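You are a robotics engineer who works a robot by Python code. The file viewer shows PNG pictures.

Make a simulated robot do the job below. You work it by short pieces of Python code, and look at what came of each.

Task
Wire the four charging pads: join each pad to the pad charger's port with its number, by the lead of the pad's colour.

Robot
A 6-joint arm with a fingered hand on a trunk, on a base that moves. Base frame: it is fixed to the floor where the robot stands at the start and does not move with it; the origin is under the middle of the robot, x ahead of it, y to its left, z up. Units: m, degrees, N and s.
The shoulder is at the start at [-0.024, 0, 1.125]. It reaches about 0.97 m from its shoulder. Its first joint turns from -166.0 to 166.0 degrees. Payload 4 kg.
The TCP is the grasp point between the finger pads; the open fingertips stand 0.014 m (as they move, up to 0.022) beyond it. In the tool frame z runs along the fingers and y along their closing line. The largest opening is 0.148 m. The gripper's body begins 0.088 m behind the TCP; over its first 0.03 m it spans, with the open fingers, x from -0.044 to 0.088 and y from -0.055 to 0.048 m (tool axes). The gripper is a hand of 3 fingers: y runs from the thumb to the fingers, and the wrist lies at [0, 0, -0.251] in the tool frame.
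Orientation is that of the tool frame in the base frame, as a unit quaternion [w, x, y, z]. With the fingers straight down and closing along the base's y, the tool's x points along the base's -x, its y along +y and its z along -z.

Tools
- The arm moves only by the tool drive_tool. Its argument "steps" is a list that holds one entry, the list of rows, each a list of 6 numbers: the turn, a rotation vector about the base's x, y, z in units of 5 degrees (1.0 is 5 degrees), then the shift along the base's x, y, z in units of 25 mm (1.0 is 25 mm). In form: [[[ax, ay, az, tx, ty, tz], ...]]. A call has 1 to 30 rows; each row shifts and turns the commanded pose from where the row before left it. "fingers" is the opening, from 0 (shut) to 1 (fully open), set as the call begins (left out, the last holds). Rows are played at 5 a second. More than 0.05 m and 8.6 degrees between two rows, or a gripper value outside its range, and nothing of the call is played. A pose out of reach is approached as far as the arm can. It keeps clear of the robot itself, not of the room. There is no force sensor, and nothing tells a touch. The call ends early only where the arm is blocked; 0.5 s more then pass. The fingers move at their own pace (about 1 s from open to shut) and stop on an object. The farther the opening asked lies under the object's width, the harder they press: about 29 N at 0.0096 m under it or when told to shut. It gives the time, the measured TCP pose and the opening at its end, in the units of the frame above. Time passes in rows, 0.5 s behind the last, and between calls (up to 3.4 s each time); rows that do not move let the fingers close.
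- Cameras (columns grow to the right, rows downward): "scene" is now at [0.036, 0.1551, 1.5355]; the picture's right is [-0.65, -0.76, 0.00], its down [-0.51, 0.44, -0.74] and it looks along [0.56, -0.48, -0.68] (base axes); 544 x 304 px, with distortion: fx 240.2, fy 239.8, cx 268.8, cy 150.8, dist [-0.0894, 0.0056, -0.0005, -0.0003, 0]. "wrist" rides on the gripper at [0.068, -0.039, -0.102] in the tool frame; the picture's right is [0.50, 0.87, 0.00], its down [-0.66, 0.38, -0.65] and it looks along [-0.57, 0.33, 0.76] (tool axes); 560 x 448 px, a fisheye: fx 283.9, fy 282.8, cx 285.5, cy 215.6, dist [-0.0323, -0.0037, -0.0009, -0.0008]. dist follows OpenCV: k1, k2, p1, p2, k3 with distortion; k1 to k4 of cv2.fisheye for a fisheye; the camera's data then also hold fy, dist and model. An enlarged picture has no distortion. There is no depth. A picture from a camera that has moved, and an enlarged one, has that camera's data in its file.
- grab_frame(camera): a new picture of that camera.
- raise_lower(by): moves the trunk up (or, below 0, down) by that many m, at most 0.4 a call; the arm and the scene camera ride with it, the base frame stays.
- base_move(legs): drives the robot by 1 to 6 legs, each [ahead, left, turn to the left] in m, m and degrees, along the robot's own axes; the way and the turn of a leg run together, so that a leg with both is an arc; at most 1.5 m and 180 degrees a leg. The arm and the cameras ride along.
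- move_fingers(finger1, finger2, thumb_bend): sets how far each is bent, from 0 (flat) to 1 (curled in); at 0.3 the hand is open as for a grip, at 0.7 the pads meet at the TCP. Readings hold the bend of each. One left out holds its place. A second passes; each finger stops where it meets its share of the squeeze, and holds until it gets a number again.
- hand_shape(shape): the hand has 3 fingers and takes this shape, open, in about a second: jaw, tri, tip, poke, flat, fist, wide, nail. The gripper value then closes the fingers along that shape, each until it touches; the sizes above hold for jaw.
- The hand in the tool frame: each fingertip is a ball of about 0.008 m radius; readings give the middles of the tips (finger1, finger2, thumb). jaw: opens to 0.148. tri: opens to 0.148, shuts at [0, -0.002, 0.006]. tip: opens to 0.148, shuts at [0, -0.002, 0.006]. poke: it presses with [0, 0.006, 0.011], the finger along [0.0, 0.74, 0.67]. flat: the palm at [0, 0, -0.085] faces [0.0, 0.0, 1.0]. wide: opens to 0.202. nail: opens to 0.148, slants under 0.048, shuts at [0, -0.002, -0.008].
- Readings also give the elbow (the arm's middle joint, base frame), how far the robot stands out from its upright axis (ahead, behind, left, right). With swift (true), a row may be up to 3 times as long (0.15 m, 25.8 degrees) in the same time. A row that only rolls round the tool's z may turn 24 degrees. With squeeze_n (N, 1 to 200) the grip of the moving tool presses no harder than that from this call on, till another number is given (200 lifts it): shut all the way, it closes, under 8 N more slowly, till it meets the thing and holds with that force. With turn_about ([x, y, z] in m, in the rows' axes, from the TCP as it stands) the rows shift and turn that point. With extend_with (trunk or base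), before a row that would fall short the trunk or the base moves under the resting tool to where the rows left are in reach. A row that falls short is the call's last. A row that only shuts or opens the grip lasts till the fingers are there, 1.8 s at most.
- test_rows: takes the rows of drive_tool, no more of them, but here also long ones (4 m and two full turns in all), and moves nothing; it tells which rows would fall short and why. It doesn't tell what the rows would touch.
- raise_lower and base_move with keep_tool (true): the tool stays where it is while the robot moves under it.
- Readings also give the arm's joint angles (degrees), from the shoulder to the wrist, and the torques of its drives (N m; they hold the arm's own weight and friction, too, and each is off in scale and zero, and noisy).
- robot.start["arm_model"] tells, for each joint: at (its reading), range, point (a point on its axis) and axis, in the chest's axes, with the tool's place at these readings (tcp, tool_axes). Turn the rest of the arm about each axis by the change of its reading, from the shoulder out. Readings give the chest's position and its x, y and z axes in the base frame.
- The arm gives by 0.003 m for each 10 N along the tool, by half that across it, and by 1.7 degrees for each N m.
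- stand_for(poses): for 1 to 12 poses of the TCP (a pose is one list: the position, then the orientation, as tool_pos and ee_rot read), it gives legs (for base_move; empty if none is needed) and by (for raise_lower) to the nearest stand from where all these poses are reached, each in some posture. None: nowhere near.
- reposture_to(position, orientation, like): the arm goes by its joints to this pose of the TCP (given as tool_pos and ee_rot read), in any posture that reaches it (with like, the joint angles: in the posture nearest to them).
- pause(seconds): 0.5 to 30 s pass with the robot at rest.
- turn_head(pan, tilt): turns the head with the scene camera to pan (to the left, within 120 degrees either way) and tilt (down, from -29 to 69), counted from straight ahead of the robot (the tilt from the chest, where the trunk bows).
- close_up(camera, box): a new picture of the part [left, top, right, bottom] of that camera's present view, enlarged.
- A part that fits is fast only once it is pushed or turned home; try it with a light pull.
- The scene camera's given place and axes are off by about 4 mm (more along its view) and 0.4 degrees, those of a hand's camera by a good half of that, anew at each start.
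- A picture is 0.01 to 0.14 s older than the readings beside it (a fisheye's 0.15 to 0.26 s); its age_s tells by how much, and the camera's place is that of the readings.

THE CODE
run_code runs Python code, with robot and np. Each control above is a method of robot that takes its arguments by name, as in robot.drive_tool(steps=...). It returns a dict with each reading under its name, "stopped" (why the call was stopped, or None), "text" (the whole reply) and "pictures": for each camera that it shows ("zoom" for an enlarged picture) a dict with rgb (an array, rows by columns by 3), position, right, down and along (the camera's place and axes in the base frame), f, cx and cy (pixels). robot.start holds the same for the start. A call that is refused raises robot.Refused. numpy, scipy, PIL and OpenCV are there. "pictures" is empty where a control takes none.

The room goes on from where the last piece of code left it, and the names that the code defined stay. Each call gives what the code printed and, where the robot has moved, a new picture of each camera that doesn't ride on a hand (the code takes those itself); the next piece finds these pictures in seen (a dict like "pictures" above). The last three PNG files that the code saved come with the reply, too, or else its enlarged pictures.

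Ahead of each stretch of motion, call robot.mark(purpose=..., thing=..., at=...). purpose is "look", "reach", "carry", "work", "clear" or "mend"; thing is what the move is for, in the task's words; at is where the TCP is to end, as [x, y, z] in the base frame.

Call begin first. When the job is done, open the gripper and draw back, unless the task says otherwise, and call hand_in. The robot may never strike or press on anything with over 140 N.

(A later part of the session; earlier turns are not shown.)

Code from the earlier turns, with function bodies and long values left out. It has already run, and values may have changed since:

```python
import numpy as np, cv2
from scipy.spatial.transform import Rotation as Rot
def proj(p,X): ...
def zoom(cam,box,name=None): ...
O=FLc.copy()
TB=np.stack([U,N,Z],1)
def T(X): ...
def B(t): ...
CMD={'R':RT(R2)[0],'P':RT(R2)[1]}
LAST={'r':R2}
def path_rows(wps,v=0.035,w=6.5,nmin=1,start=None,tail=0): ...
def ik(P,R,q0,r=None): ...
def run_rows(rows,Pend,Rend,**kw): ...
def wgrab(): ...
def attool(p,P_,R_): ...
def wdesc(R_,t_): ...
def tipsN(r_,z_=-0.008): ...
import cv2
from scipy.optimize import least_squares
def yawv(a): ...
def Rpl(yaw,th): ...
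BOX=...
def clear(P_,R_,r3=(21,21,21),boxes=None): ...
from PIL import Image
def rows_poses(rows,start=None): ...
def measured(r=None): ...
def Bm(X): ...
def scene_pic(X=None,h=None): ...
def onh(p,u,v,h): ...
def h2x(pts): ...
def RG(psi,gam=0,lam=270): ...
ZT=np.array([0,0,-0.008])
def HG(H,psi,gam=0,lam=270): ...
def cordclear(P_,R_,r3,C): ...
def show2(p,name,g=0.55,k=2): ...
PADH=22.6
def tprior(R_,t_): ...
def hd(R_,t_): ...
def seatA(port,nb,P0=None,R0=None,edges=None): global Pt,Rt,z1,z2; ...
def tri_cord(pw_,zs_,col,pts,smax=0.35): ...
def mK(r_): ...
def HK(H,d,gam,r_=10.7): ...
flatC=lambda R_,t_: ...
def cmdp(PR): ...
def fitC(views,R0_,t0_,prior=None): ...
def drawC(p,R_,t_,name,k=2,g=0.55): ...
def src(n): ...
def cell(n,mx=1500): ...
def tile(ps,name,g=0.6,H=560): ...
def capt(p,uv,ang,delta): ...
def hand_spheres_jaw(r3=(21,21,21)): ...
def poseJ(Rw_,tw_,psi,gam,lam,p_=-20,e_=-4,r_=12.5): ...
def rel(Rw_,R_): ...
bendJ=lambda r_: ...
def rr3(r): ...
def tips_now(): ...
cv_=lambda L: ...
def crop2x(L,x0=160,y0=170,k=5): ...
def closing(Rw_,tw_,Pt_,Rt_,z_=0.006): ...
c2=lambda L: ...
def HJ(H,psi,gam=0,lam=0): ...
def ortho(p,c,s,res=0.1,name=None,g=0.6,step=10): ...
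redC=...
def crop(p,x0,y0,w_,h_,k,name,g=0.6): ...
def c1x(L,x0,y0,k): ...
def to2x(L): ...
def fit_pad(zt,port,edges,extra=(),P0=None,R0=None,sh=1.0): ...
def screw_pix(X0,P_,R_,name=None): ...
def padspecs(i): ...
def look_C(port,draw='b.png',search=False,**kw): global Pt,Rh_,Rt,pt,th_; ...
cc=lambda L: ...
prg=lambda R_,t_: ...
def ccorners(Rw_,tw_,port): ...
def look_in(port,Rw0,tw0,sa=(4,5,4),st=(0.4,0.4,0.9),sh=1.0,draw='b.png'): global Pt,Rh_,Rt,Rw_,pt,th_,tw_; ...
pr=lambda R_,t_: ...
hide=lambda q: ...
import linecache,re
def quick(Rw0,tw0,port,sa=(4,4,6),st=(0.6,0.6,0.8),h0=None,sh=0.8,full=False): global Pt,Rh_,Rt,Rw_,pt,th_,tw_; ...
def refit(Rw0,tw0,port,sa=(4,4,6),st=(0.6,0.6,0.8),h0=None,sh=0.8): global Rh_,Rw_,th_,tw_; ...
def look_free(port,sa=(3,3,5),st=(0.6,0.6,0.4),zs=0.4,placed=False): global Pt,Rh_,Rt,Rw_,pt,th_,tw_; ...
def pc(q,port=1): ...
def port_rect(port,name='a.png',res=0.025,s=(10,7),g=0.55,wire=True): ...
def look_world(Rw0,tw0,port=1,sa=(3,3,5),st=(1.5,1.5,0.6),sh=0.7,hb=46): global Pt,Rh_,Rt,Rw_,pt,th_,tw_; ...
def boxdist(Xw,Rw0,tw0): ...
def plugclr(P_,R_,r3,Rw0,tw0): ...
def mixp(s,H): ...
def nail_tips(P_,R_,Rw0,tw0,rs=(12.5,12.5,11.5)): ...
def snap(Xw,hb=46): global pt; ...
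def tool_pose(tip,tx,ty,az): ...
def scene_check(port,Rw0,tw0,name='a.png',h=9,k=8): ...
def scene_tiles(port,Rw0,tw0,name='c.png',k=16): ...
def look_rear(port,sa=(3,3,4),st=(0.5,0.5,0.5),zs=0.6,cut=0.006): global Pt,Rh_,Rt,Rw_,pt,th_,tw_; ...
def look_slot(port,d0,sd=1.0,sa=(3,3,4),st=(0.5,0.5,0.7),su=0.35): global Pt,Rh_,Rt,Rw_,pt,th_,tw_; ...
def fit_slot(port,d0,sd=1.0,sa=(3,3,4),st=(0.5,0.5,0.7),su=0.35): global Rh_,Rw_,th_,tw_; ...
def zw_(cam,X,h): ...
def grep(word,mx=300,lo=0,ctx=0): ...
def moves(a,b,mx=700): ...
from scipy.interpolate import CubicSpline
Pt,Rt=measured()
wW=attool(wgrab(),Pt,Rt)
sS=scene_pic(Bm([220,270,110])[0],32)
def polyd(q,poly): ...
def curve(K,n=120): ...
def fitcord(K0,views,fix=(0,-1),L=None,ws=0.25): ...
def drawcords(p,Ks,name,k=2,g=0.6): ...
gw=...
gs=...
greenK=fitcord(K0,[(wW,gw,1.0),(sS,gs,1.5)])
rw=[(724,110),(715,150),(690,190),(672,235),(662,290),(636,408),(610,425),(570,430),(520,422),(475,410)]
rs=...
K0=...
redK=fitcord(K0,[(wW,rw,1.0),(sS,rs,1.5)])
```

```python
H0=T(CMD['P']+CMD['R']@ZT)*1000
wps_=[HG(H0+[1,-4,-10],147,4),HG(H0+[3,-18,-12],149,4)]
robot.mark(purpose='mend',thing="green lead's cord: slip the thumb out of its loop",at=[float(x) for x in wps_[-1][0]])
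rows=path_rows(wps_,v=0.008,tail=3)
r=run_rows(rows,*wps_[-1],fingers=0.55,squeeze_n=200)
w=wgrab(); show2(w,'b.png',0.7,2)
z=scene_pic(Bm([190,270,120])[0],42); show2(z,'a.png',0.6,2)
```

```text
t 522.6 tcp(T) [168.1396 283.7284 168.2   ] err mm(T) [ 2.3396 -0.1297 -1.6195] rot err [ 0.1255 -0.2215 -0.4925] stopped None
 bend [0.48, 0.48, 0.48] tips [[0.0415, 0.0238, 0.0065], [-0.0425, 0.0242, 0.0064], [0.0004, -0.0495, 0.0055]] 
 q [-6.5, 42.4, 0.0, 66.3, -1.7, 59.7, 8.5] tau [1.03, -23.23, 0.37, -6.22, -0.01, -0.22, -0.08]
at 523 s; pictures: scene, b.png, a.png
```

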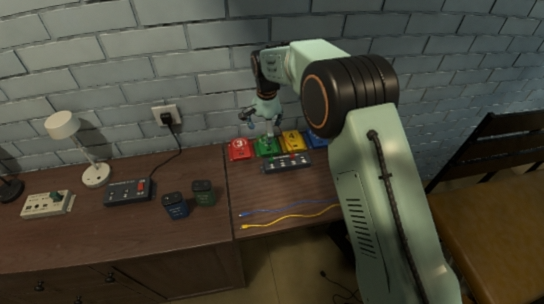

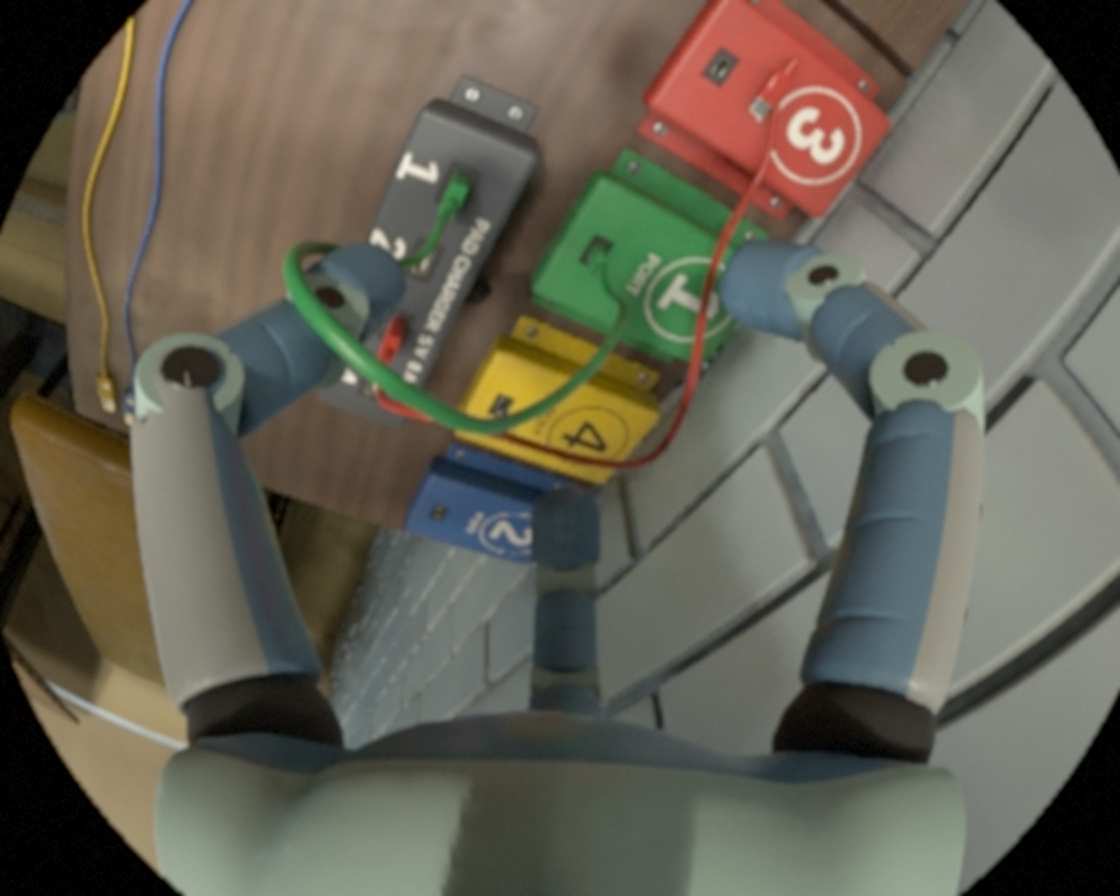

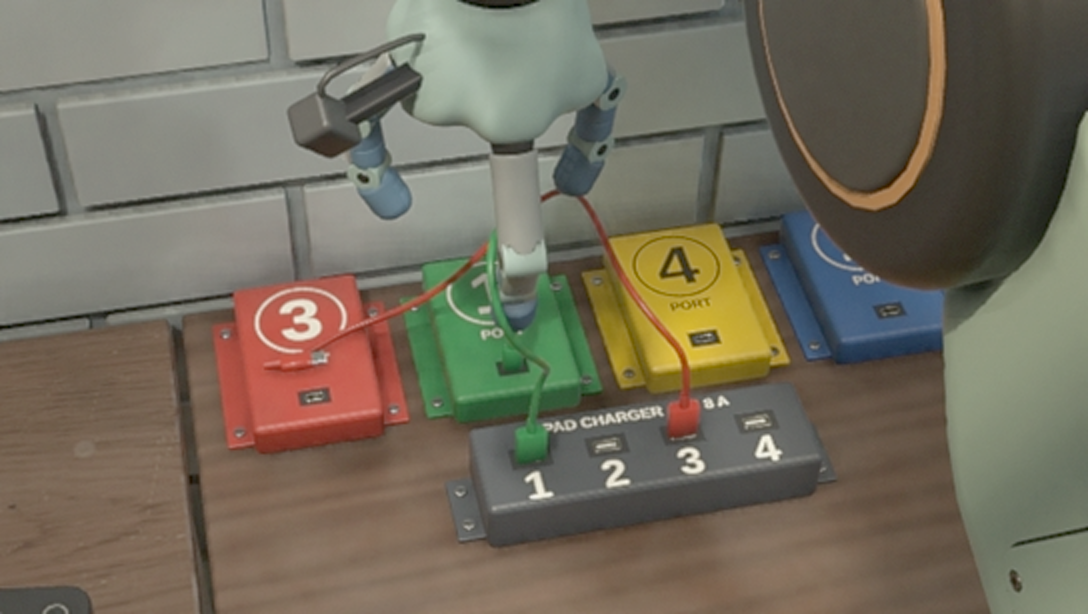

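```python
Pt,Rt=measured()
wW=attool(wgrab(),Pt,Rt); sS=scene_pic(Bm([190,270,120])[0],42)
gw=[(447,212),(432,245),(408,262),(335,247),(305,245),(290,265),(305,305),(345,345),(400,388),(460,422),(500,425),(550,402),(595,365),(622,325),(618,298),(606,275)]
gs=[(533,412),(541,388),(546,370),(530,352),(510,330),(496,300),(492,265),(493,238)]
greenK=fitcord(greenK,[(wW,gw,1.0),(sS,gs,1.5)],L=355); print(greenK.round(0))
drawcords(wW,[greenK,redK],'a.png')
q=proj(wW,Bm([80,345,26]))[0]; zr=attool(zoom('wrist',[q[0]-46,q[1]-46,q[0]+46,q[1]+46]),Pt,Rt); show2(zr,'b.png',0.8,2)
zs=scene_pic(Bm([80,335,26])[0],8)
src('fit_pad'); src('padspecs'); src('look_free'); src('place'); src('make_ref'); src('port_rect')
```

```text
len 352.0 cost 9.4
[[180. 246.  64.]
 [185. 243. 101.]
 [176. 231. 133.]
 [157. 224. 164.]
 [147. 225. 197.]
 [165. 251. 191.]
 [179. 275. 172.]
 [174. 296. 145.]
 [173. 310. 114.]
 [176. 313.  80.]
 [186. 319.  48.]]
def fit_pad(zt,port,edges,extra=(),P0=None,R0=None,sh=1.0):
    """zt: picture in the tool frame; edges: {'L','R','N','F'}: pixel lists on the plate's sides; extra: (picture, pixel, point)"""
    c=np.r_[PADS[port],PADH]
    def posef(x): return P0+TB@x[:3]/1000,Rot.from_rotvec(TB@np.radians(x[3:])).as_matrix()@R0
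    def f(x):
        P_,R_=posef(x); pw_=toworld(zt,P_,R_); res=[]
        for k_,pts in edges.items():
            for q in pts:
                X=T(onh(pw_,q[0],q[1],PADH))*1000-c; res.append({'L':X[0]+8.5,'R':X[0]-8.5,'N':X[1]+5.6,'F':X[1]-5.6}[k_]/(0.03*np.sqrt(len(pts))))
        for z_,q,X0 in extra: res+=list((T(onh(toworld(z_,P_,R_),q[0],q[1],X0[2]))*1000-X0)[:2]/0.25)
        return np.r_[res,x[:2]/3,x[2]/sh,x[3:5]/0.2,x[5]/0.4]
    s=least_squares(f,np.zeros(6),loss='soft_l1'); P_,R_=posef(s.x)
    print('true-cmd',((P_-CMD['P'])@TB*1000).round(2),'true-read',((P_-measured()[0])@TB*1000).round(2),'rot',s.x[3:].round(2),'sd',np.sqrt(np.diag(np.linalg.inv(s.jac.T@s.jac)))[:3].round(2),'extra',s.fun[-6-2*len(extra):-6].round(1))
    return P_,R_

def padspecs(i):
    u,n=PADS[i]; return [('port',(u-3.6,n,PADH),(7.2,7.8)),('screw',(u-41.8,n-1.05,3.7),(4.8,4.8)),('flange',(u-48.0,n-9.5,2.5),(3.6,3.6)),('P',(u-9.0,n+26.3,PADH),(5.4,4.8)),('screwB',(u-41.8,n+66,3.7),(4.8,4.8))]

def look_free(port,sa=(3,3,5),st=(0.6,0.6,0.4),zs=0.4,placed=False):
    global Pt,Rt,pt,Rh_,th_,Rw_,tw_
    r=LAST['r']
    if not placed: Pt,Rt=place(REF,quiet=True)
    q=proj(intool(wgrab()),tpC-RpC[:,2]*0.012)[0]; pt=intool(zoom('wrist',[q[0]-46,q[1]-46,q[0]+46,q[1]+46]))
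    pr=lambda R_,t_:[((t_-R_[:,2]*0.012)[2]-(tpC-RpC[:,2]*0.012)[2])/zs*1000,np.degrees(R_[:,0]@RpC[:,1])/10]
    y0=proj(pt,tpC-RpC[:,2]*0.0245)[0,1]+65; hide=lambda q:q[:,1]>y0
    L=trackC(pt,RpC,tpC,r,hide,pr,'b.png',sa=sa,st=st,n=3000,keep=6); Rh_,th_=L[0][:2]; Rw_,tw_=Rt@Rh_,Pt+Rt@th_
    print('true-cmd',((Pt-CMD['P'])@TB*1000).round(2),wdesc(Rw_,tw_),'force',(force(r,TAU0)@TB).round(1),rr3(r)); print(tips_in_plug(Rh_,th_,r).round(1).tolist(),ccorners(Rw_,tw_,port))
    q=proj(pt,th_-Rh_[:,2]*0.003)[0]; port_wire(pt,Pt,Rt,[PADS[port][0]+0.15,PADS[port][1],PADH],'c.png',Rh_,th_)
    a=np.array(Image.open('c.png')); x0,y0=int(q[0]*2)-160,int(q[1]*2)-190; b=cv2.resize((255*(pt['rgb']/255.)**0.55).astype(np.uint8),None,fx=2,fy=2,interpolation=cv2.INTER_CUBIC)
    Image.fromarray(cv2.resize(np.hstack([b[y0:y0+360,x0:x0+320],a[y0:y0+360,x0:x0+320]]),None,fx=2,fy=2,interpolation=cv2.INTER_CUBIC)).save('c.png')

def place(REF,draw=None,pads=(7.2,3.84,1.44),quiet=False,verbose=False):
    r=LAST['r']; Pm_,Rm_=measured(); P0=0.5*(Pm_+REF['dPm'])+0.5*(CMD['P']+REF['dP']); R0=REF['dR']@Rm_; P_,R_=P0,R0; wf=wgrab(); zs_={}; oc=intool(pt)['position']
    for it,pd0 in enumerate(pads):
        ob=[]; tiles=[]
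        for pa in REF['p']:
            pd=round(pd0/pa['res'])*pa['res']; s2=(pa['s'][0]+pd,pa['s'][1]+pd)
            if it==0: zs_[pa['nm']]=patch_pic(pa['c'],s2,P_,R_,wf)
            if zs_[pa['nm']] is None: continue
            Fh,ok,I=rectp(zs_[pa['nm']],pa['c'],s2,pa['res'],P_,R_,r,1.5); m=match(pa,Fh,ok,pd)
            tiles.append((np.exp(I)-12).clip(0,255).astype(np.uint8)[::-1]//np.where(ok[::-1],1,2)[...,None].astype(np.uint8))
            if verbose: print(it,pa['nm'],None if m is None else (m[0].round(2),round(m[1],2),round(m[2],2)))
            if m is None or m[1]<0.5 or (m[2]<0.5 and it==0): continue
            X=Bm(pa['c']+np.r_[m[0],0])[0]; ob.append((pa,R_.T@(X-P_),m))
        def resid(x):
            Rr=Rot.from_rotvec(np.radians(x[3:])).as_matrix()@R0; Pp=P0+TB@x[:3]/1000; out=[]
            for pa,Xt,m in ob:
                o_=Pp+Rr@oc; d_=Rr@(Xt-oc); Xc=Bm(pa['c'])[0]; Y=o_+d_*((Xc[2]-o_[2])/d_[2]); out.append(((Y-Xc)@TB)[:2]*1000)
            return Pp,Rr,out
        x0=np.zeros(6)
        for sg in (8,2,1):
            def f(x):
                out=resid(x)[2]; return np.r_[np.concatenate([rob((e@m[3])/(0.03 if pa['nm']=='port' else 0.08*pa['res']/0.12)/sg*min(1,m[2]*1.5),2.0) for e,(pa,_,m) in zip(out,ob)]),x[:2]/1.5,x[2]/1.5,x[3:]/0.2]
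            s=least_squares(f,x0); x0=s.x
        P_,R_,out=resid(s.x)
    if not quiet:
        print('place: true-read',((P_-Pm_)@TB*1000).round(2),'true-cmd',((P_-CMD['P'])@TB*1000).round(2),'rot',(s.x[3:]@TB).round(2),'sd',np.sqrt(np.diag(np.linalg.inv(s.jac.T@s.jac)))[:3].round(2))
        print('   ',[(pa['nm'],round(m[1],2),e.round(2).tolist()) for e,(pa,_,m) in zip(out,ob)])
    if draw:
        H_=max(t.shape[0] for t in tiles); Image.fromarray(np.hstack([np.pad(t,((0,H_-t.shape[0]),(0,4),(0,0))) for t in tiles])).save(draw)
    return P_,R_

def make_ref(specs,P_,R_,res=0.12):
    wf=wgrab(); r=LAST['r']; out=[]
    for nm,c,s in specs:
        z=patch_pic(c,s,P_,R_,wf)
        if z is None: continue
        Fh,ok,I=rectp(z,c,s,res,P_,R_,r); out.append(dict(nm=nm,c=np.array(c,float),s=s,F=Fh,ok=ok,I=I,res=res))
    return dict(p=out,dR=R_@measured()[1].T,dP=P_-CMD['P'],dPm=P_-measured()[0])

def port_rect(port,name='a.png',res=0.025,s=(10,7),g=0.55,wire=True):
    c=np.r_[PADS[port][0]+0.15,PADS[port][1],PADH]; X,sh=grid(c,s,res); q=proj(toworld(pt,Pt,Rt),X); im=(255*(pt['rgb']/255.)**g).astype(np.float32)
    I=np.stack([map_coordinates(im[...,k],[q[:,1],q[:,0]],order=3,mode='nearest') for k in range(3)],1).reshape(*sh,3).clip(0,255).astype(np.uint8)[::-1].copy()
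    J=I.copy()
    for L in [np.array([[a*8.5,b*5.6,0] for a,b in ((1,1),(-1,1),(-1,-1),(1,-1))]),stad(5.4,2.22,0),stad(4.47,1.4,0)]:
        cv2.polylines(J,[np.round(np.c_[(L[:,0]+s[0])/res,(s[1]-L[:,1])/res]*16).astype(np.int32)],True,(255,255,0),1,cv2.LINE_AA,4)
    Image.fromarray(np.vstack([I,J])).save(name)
at 523 s; pictures: a.png, b.png
```

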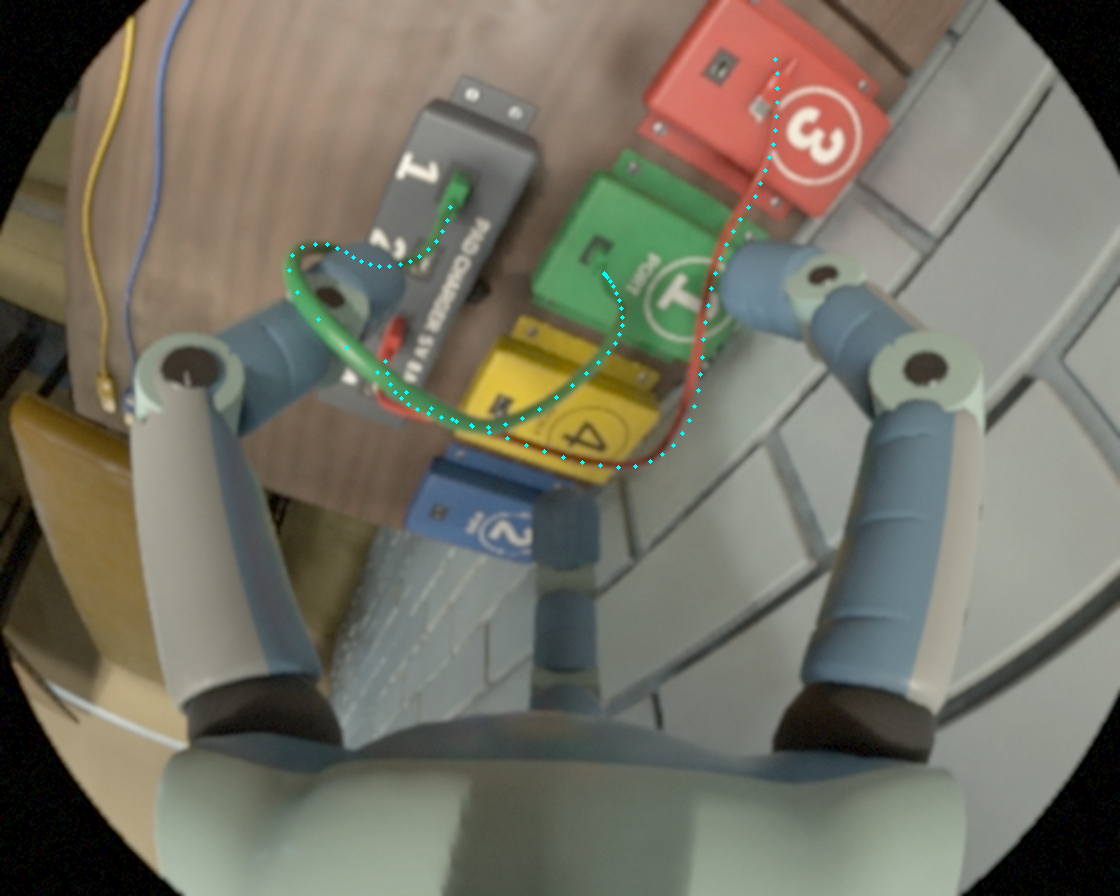

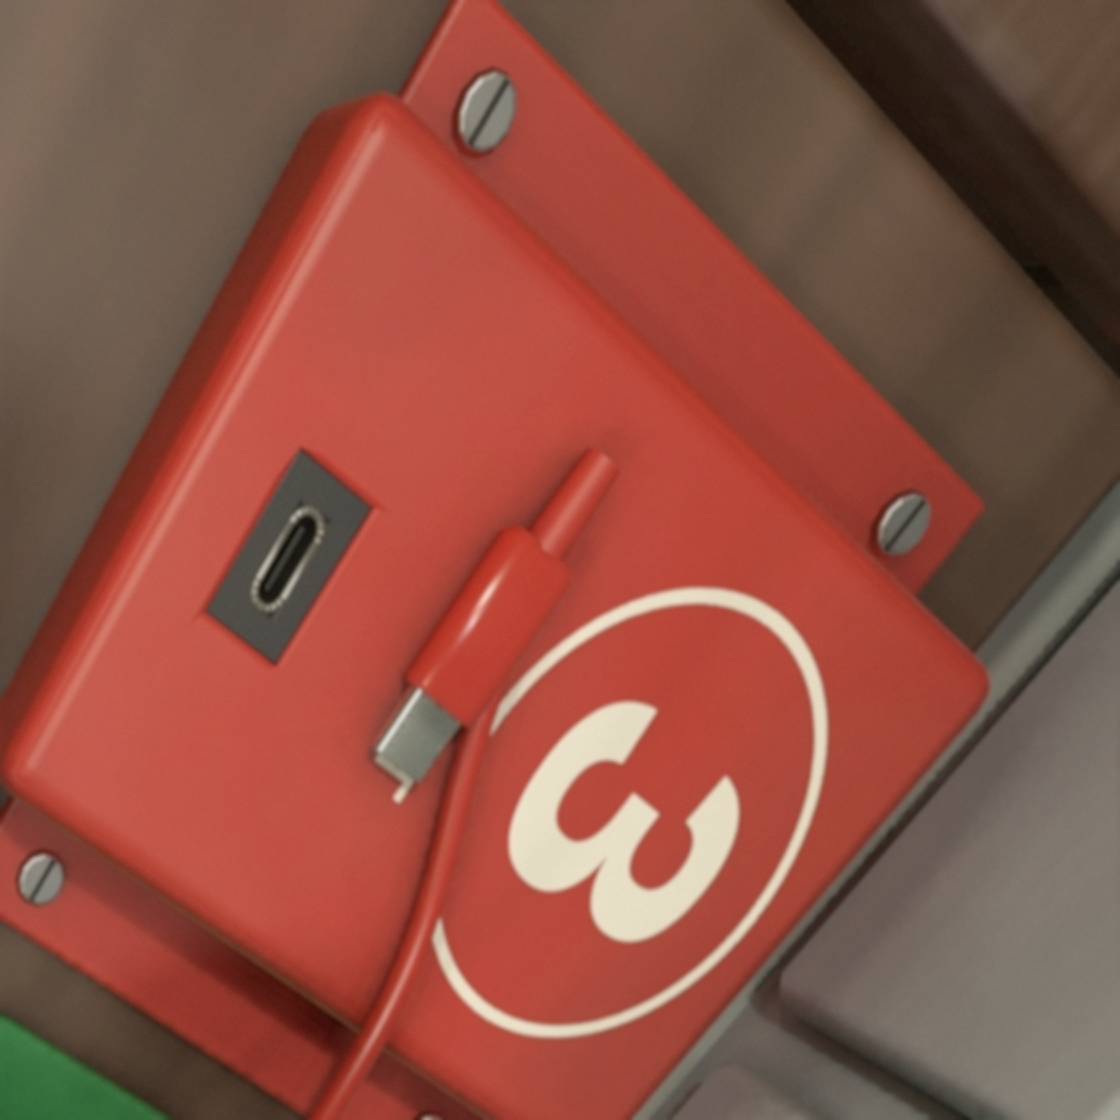

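```python
H0=T(CMD['P']+CMD['R']@ZT)*1000
wps_=[HG(H0+[3,-5,22],150,4),HG(H0+[2,-6,52],153,4),HG(H0+[-14,-2,66],162,5)]
robot.mark(purpose='clear',thing="green lead's loop",at=[float(x) for x in wps_[-1][0]])
rows=path_rows(wps_,v=0.016,tail=3)
r=run_rows(rows,*wps_[-1])
w=wgrab(); show2(w,'b.png',0.7,2)
z=scene_pic(Bm([170,270,120])[0],46); show2(z,'a.png',0.6,2)
```

```text
t 524.7 tcp(T) [154.2141 283.4445 236.3   ] err mm(T) [2.4141 1.4473 0.4696] rot err [-0.123  -0.0523 -0.6015] stopped None
 bend [0.48, 0.48, 0.48] tips [[0.0415, 0.0238, 0.0065], [-0.0425, 0.0242, 0.0064], [0.0004, -0.0495, 0.0055]] 
 q [-7.9, 38.4, 0.0, 62.6, -2.1, 66.6, -3.2] tau [1.15, -22.63, 0.03, -7.25, 0.04, -0.26, -0.11]
at 525 s; pictures: scene, b.png, a.png
```

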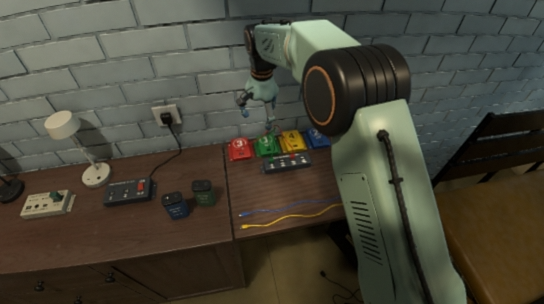

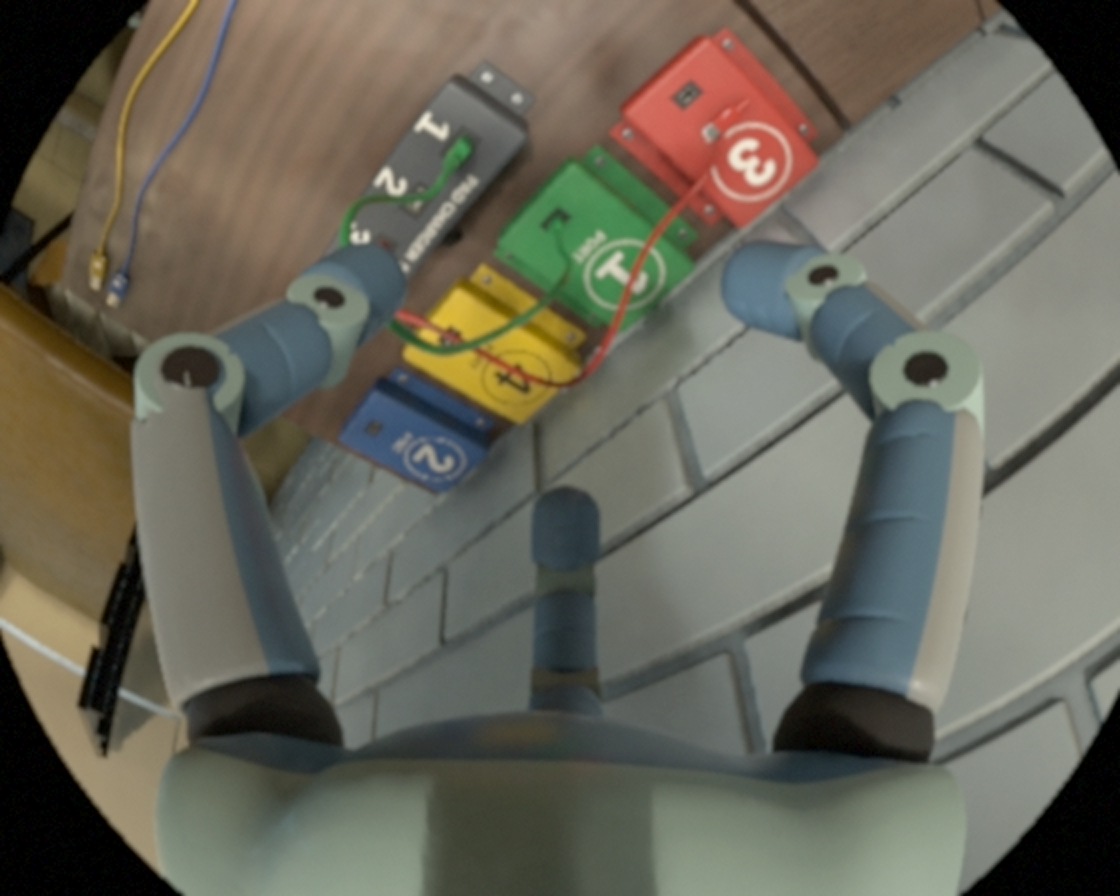

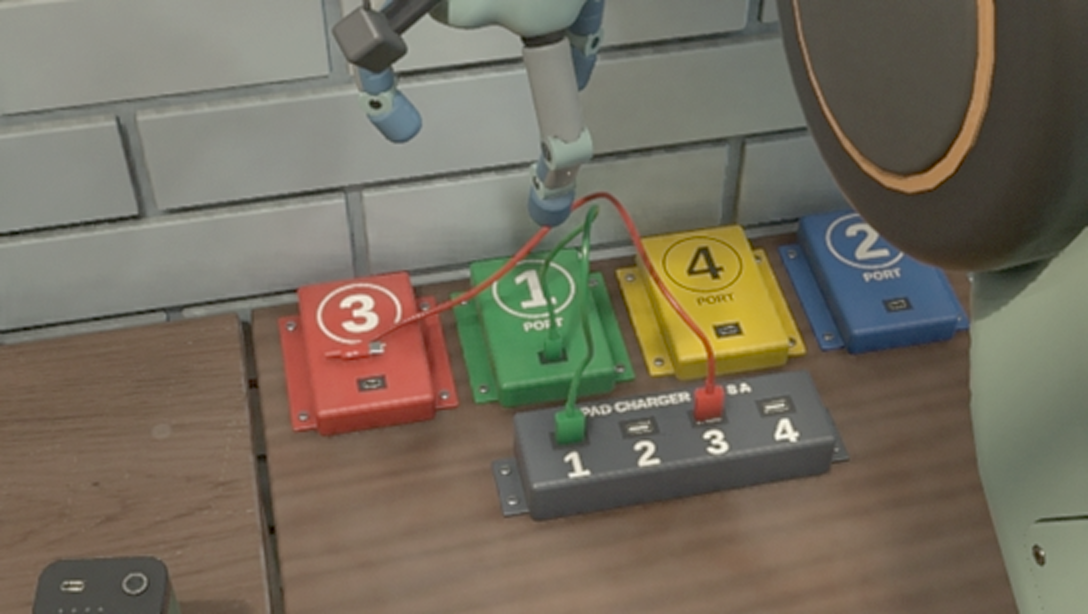

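```python
obr={'body':[(408,680),(450,612),(497,537),(515,526),(570,570),(568,585),(520,660),(470,725)],'shell':[(375,752),(395,718),(440,750),(412,784),(394,770)],'rel':[(560,488),(587,451),(600,450),(617,462),(590,505)]}
obs={'body':[(422,280),(432,296),(480,290),(528,282)],'shell':[(550,225),(570,225),(580,262),(555,272)],'rel':[(362,263),(364,285),(395,288),(395,258)]}
flatC=lambda hc:(lambda R_,t_:[(T(t_)[2]*1000-hc)/0.3,np.degrees(R_[2,2])/1.5,np.degrees(R_[2,0])/3])
Rr0,tr0,s=fitC([(zr,obr,2.0),(zs,obs,4.0)],Rpl(0,0),Bm([90,343,25.7])[0],prior=flatC(PADH+3.06)); print(wdesc(Rr0,tr0),s.fun.round(1))
drawC(zr,Rr0,tr0,'a.png',g=0.8)
# port 3 as the same pictures show it
print('port by wrist',T(onh(zr,*h2x([(290,557)])[0],PADH))*1000,'by scene',T(onh(zs,*h2x([(537,381)])[0],PADH))*1000)
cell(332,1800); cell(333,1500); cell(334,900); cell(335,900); print(BOX)
```

```text
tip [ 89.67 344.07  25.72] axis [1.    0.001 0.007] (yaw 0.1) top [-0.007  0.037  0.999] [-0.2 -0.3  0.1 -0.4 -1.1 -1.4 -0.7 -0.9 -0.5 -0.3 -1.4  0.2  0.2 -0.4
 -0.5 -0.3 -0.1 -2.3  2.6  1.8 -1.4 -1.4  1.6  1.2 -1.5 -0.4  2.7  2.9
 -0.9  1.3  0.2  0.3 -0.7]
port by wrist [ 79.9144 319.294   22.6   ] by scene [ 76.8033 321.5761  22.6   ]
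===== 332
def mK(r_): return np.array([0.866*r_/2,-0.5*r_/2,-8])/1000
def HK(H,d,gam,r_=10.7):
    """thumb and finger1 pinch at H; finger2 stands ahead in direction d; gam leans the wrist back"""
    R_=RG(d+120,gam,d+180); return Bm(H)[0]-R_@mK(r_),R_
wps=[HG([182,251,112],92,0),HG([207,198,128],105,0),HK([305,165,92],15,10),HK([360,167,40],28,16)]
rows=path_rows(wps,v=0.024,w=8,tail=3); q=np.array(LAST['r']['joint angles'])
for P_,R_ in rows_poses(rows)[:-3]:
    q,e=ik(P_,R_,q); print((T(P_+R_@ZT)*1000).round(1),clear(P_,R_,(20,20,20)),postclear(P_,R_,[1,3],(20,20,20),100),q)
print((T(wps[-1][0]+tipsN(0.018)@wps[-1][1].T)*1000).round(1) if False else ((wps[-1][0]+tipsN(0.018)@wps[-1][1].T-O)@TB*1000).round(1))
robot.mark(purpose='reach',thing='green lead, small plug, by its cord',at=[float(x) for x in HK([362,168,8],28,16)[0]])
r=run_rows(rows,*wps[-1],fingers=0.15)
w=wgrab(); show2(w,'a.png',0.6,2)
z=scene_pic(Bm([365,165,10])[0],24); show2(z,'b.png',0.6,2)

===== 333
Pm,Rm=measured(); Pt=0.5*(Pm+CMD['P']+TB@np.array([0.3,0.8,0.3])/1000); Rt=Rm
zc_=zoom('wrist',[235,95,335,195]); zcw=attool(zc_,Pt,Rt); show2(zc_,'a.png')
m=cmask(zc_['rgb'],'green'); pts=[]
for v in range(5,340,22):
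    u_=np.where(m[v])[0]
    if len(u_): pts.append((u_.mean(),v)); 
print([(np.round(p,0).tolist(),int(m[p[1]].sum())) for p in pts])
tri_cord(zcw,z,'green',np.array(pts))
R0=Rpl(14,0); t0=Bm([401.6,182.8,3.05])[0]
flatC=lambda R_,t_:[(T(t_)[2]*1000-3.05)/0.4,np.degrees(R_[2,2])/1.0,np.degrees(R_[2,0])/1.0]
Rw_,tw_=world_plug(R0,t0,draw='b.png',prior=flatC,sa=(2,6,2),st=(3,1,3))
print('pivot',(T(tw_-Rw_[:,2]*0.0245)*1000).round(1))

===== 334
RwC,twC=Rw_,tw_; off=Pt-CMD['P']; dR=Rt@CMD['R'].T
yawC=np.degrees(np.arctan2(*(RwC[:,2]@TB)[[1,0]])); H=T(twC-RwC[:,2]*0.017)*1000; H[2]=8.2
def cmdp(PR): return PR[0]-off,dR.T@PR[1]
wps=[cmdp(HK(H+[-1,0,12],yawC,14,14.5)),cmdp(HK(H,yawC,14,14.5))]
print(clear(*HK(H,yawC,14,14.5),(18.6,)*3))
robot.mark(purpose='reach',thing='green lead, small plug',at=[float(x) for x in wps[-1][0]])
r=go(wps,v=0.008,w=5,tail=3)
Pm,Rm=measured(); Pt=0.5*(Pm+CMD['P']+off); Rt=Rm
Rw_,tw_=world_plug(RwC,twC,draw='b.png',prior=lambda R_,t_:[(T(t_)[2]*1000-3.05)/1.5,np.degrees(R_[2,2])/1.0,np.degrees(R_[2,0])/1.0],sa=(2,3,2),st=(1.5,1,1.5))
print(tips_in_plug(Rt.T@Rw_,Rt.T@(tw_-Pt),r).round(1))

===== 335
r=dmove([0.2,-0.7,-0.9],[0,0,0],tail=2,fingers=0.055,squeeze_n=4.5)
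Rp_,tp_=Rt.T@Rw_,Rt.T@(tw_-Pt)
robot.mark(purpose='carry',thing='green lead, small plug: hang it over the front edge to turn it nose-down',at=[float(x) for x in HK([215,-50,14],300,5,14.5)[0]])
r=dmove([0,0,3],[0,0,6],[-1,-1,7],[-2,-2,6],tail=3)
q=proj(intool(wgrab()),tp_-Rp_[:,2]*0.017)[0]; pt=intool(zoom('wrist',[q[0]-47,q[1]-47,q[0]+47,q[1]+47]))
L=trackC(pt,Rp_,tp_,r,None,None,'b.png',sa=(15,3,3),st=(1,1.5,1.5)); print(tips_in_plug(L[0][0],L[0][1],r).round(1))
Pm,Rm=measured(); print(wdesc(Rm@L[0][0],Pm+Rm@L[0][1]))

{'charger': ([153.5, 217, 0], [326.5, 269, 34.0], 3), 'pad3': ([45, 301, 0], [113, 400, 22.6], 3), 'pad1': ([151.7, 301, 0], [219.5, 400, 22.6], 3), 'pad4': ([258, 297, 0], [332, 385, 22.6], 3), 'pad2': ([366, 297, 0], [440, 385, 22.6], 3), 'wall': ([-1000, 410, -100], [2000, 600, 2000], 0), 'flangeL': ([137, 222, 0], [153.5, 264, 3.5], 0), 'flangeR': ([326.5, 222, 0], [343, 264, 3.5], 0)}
at 525 s; pictures: a.png
```

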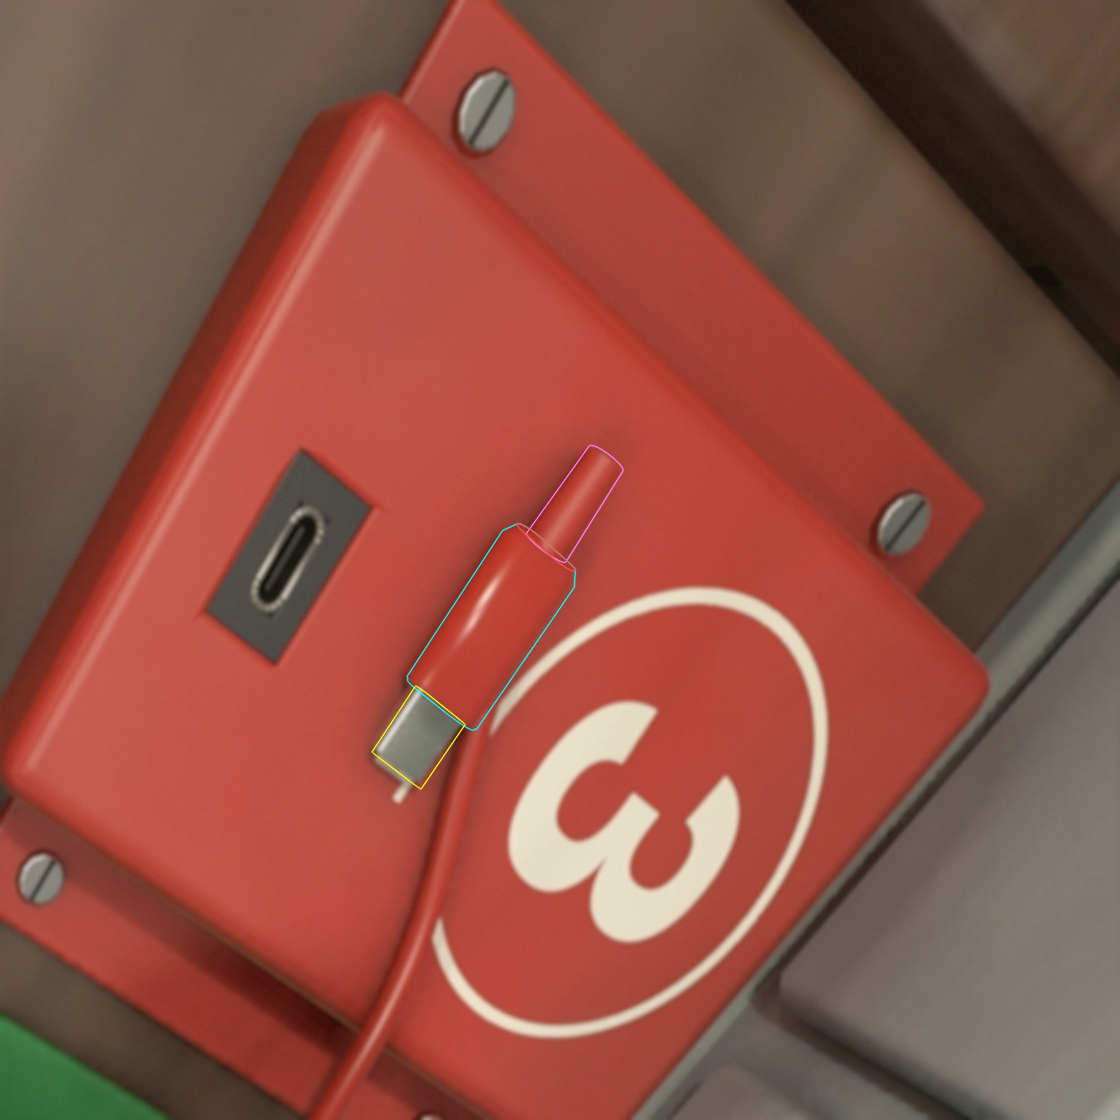

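```python
def mT(r_): return np.array([0,r_/2,-8])/1000
def HT(H,d,gam,r_=14.5,roll=0):
    """finger1 and finger2 pinch at H; the thumb stands ahead in direction d; gam leans the wrist back"""
    R_=RG(d-120,gam,d+180); R_=Rot.from_rotvec(yawv(d)*np.radians(roll)).as_matrix()@R_; return Bm(H)[0]-R_@mT(r_),R_
Pt,Rt=measured()
wW=attool(wgrab(),Pt,Rt); sS=scene_pic(Bm([170,270,120])[0],46)
gw=[(445,172),(425,193),(390,198),(358,203),(346,225),(348,243),(395,325),(420,348),(455,350),(500,333),(545,302),(568,275),(566,250)]
gs=[(572,395),(580,372),(590,350),(588,310),(583,270),(588,230),(595,208),(580,228),(557,250),(546,270),(548,305),(552,330)]
K0=[[179.5,246.3,64],[184,245,100],[182,238,133],[175,232,166],[182,250,196],[186,282,192],[182,305,168],[176,315,140],[176,318,110],[182,318,80],[185.6,318.7,48.3]]
greenK=fitcord(K0,[(wW,gw,1.0),(sS,gs,1.5)],L=355); print(greenK.round(0))
redK[0]=[56,343,25.7]; redK[1]=[88,351,25]
for nm in ('flange3L','flange3R'): BOX.pop(nm,None)
BOX['flange3L']=([29,308,0],[45,394,4.8],0); BOX['flange3R']=([113,308,0],[129,394,4.8],0)
BOX['pad4']=([261,301,0],[329,400,22.6],3); BOX['pad2']=([369,301,0],[437,400,22.6],3)
H=np.array([72,343.2,PADH+8.2])
wps=[HG([108,298,205],192,8,215),HG([80,322,125],225,12,200),HT(H+[0,-2,35],3,14),HT(H+[0,0,12],5,14)]
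rows=path_rows(wps,v=0.024,w=7,tail=3); q=np.array(LAST['r']['joint angles']); print(len(rows))
for P_,R_ in rows_poses(rows)[:-3]:
    q,e=ik(P_,R_,q); print((T(P_+R_@ZT)*1000).round(0),clear(P_,R_,(19,19,19)),cordclear(P_,R_,(19,)*3,greenK),cordclear(P_,R_,(19,)*3,redK),q)
g=HT(H,5,14); print(clear(*g,(18.6,)*3),ik(*g,q)); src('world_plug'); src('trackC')
```

```text
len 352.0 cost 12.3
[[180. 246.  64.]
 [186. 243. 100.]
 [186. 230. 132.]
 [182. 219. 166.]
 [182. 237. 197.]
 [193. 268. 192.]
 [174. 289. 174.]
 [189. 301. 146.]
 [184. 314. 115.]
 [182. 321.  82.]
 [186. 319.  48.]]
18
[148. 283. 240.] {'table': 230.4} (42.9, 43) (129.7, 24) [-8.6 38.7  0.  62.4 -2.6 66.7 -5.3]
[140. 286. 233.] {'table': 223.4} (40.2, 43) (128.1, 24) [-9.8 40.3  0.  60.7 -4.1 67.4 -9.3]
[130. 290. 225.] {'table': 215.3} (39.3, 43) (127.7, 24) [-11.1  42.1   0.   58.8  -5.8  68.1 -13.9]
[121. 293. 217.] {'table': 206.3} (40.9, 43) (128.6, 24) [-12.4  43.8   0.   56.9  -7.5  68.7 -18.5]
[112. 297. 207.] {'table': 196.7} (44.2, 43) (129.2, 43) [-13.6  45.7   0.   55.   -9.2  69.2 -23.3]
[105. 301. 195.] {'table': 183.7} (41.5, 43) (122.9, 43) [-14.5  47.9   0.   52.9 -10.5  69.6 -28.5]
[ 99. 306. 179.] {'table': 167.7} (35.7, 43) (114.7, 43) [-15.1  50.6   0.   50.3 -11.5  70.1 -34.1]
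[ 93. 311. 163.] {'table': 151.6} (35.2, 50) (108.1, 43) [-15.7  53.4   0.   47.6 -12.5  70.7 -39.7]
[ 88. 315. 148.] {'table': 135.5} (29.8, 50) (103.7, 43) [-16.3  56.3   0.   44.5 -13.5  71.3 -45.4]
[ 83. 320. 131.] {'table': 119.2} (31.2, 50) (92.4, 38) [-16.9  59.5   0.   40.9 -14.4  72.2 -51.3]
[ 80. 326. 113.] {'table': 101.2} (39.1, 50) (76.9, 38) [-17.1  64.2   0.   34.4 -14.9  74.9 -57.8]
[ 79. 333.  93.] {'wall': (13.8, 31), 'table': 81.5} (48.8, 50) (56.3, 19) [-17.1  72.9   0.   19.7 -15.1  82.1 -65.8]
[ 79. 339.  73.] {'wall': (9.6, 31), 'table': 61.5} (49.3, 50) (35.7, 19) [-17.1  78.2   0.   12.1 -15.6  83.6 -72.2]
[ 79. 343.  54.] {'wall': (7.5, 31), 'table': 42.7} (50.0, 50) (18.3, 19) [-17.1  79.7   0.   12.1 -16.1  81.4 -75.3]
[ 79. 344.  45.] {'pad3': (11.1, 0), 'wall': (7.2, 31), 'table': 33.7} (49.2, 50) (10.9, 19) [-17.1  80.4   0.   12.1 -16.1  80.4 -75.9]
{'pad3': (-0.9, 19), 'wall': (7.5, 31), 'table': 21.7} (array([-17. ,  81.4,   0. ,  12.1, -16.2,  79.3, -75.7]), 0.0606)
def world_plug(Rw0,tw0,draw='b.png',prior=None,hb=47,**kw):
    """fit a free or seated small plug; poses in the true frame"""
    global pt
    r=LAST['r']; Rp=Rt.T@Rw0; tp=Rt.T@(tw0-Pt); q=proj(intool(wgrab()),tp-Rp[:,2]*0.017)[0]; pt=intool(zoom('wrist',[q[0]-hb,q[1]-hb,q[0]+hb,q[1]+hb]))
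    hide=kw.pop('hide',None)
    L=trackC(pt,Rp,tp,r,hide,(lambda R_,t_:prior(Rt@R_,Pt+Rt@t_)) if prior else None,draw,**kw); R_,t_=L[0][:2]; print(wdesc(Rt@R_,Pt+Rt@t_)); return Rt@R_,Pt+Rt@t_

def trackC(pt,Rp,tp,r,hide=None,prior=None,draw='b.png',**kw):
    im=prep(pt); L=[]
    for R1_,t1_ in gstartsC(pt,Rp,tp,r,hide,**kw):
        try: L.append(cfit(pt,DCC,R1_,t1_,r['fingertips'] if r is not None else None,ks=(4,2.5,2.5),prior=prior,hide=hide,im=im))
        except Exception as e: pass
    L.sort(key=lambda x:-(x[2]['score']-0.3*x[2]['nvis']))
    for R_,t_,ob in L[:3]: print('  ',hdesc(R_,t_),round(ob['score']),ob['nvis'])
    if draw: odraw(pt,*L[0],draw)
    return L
at 525 s; pictures: 2561_zoom.png
```

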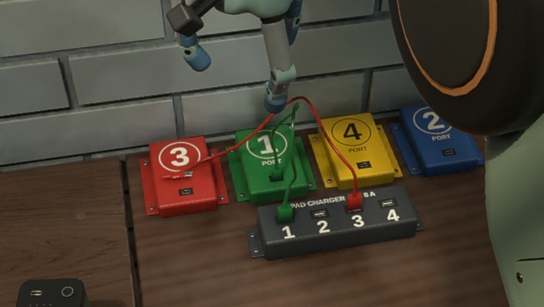

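```python
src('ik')
q=np.array([-17,75,0,20,-15,80,-70.])
for p_,d,gam,roll in ((-14,5,7,0),(-14,10,7,0),(-14,15,7,0),(-14,10,7,2),(-14,10,7,-2),(-14,10,5,2),(-15,15,9,2),(-14,20,8,0)):
    g=HT([89+p_,343.2,PADH+8.2],d,gam,14.3,roll); q_,e=ik(*g,q)
    print(p_,d,gam,roll,q_,e,clear(*g,(18.6,)*3),(T(g[0]-g[1][:,2]*0.251)*1000).round(), ((g[0]+tipsN(0.0143)@g[1].T-O)@TB*1000).round(1).tolist())
print(LAST['r']['trunk travel left (down, up)'],LAST['r']['chest position'],LAST['r']['chest axes'],LAST['r']['robot x, y, heading'],LAST['r']['stands out'],TB,O)
print(robot.start['arm_model'])
```

```text
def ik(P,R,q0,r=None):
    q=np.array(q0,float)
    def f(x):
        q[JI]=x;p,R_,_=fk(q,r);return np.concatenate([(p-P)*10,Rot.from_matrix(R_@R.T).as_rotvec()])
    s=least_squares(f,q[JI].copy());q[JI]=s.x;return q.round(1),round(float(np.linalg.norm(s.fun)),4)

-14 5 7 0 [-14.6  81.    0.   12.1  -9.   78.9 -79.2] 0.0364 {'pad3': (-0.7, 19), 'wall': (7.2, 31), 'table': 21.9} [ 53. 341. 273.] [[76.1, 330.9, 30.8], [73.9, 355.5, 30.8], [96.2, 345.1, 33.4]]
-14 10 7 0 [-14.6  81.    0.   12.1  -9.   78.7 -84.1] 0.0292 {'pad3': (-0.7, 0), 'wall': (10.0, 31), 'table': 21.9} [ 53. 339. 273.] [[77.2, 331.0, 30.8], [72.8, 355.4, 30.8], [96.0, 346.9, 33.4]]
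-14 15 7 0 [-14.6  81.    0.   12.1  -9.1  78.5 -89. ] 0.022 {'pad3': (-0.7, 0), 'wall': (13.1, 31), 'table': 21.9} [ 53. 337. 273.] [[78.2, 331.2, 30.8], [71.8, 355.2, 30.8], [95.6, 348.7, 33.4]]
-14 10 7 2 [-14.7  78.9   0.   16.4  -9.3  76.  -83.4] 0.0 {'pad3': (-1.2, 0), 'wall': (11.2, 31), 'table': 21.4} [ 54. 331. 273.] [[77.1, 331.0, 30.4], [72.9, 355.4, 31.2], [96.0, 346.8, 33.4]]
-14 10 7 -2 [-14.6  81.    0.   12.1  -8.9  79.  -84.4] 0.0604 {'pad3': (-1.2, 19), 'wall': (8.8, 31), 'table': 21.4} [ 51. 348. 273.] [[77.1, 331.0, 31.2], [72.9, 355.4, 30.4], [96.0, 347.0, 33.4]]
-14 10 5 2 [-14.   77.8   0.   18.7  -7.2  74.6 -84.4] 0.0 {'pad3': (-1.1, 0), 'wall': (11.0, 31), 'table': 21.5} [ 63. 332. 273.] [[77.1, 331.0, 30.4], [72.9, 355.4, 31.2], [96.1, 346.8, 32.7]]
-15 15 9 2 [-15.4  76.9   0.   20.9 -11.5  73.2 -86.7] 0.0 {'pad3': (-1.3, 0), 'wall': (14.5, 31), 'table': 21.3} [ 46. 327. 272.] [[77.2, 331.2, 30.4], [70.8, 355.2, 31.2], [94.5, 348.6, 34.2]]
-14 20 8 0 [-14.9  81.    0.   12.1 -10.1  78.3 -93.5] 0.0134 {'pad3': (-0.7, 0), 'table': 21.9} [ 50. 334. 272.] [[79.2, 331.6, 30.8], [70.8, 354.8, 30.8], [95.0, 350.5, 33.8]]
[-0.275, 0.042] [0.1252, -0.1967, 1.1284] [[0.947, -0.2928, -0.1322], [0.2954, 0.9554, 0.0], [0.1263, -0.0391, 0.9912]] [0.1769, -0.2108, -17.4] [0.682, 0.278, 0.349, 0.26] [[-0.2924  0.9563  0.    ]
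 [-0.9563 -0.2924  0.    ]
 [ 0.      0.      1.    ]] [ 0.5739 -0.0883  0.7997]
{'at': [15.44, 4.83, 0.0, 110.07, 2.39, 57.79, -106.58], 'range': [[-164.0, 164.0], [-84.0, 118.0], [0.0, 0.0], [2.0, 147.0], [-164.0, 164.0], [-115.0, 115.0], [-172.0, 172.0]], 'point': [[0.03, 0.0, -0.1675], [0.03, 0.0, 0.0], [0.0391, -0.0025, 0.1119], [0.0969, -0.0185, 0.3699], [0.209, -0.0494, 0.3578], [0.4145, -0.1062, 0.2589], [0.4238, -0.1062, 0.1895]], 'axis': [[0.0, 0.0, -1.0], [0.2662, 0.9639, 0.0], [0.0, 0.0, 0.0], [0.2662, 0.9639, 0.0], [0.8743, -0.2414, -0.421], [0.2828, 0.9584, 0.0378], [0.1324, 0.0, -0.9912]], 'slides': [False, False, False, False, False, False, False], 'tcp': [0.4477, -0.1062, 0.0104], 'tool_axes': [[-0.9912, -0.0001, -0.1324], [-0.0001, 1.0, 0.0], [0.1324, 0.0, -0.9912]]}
at 525 s; pictures: none, as the robot has not moved
```

```python
H=np.array([75,343.2,PADH+8.2]); KW=dict(d=11,gam=6.5,r_=14.3,roll=2.6)
wps=[HG([108,296,205],192,6,225),HG([86,318,125],228,7,225),HT(H+[0,-4,40],**KW),HT(H+[0,-1,11],**KW)]
rows=path_rows(wps,v=0.024,w=7,tail=3); q=np.array(LAST['r']['joint angles']); print(len(rows))
ok=True
for P_,R_ in rows_poses(rows)[:-3]:
    q,e=ik(P_,R_,q); ok&=e<1e-3; print((T(P_+R_@ZT)*1000).round(0),clear(P_,R_,(19,19,19)),cordclear(P_,R_,(19,)*3,greenK),q[3],e)
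print(ik(*HT(H,**KW),q)); t_=robot.test_rows(steps=[rows]); print(t_['text'][:200])
if ok:
    robot.mark(purpose='mend',thing="red lead's small plug, pulled out of pad 3: pick it up",at=[float(x) for x in HT(H,**KW)[0]])
    r=run_rows(rows,*wps[-1],fingers=0.15)
    w=wgrab(); show2(w,'a.png',0.7,2)
```

```text
19
[148. 283. 240.] {'table': 230.3} (42.7, 43) 62.5 0.0
[139. 285. 233.] {'table': 223.0} (39.8, 43) 61.1 0.0
[130. 289. 224.] {'table': 214.7} (38.7, 43) 59.4 0.0
[120. 292. 216.] {'table': 206.0} (40.2, 43) 57.6 0.0
[111. 295. 206.] {'table': 196.2} (43.1, 43) 56.0 0.0
[105. 299. 194.] {'table': 183.3} (39.6, 43) 54.8 0.0
[101. 303. 179.] {'table': 168.3} (32.6, 43) 53.8 0.0
[ 97. 307. 164.] {'table': 153.2} (28.4, 50) 52.6 0.0
[ 93. 311. 149.] {'table': 138.1} (20.4, 50) 51.3 0.0
[ 89. 316. 134.] {'table': 123.1} (19.9, 50) 49.7 0.0
[ 86. 321. 119.] {'table': 107.8} (27.8, 50) 47.0 0.0
[ 84. 327. 103.] {'table': 92.3} (38.2, 50) 42.8 0.0
[ 83. 334.  87.] {'table': 76.8} (37.6, 61) 37.5 0.0
[ 82. 339.  70.] {'table': 59.7} (28.8, 61) 31.8 0.0
[ 82. 343.  52.] {'wall': (13.7, 31), 'table': 41.4} (32.5, 61) 27.6 0.0
[ 82. 344.  43.] {'pad3': (9.6, 0), 'wall': (12.8, 31), 'table': 32.2} (37.0, 61) 25.9 0.0
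(array([-14.5,  75.5,   0. ,  23.5,  -9. ,  71.6, -84. ]), 0.0)
every row is in reach
fingertips at the last pose, as now bent (base frame): [[0.841, -0.242, 0.823], [0.924, -0.251, 0.827], [0.874, -0.319, 0.833]]
t 528.6 tcp(T) [ 83.1206 345.9918  35.4   ] err mm(T) [0.3199 1.9456 0.7318] rot err [-0.1032  0.1961 -0.3955] stopped None
 bend [0.7, 0.69, 0.57] tips [[0.0159, 0.0103, -0.0073], [-0.017, 0.0101, -0.0082], [-0.0007, -0.0195, -0.0087]] 
 q [-14.3, 75.4, 0.0, 22.0, -8.7, 73.0, -84.2] tau [0.71, -28.0, 0.36, -6.42, -0.2, -0.27, -0.06]
at 529 s; pictures: scene, a.png
```

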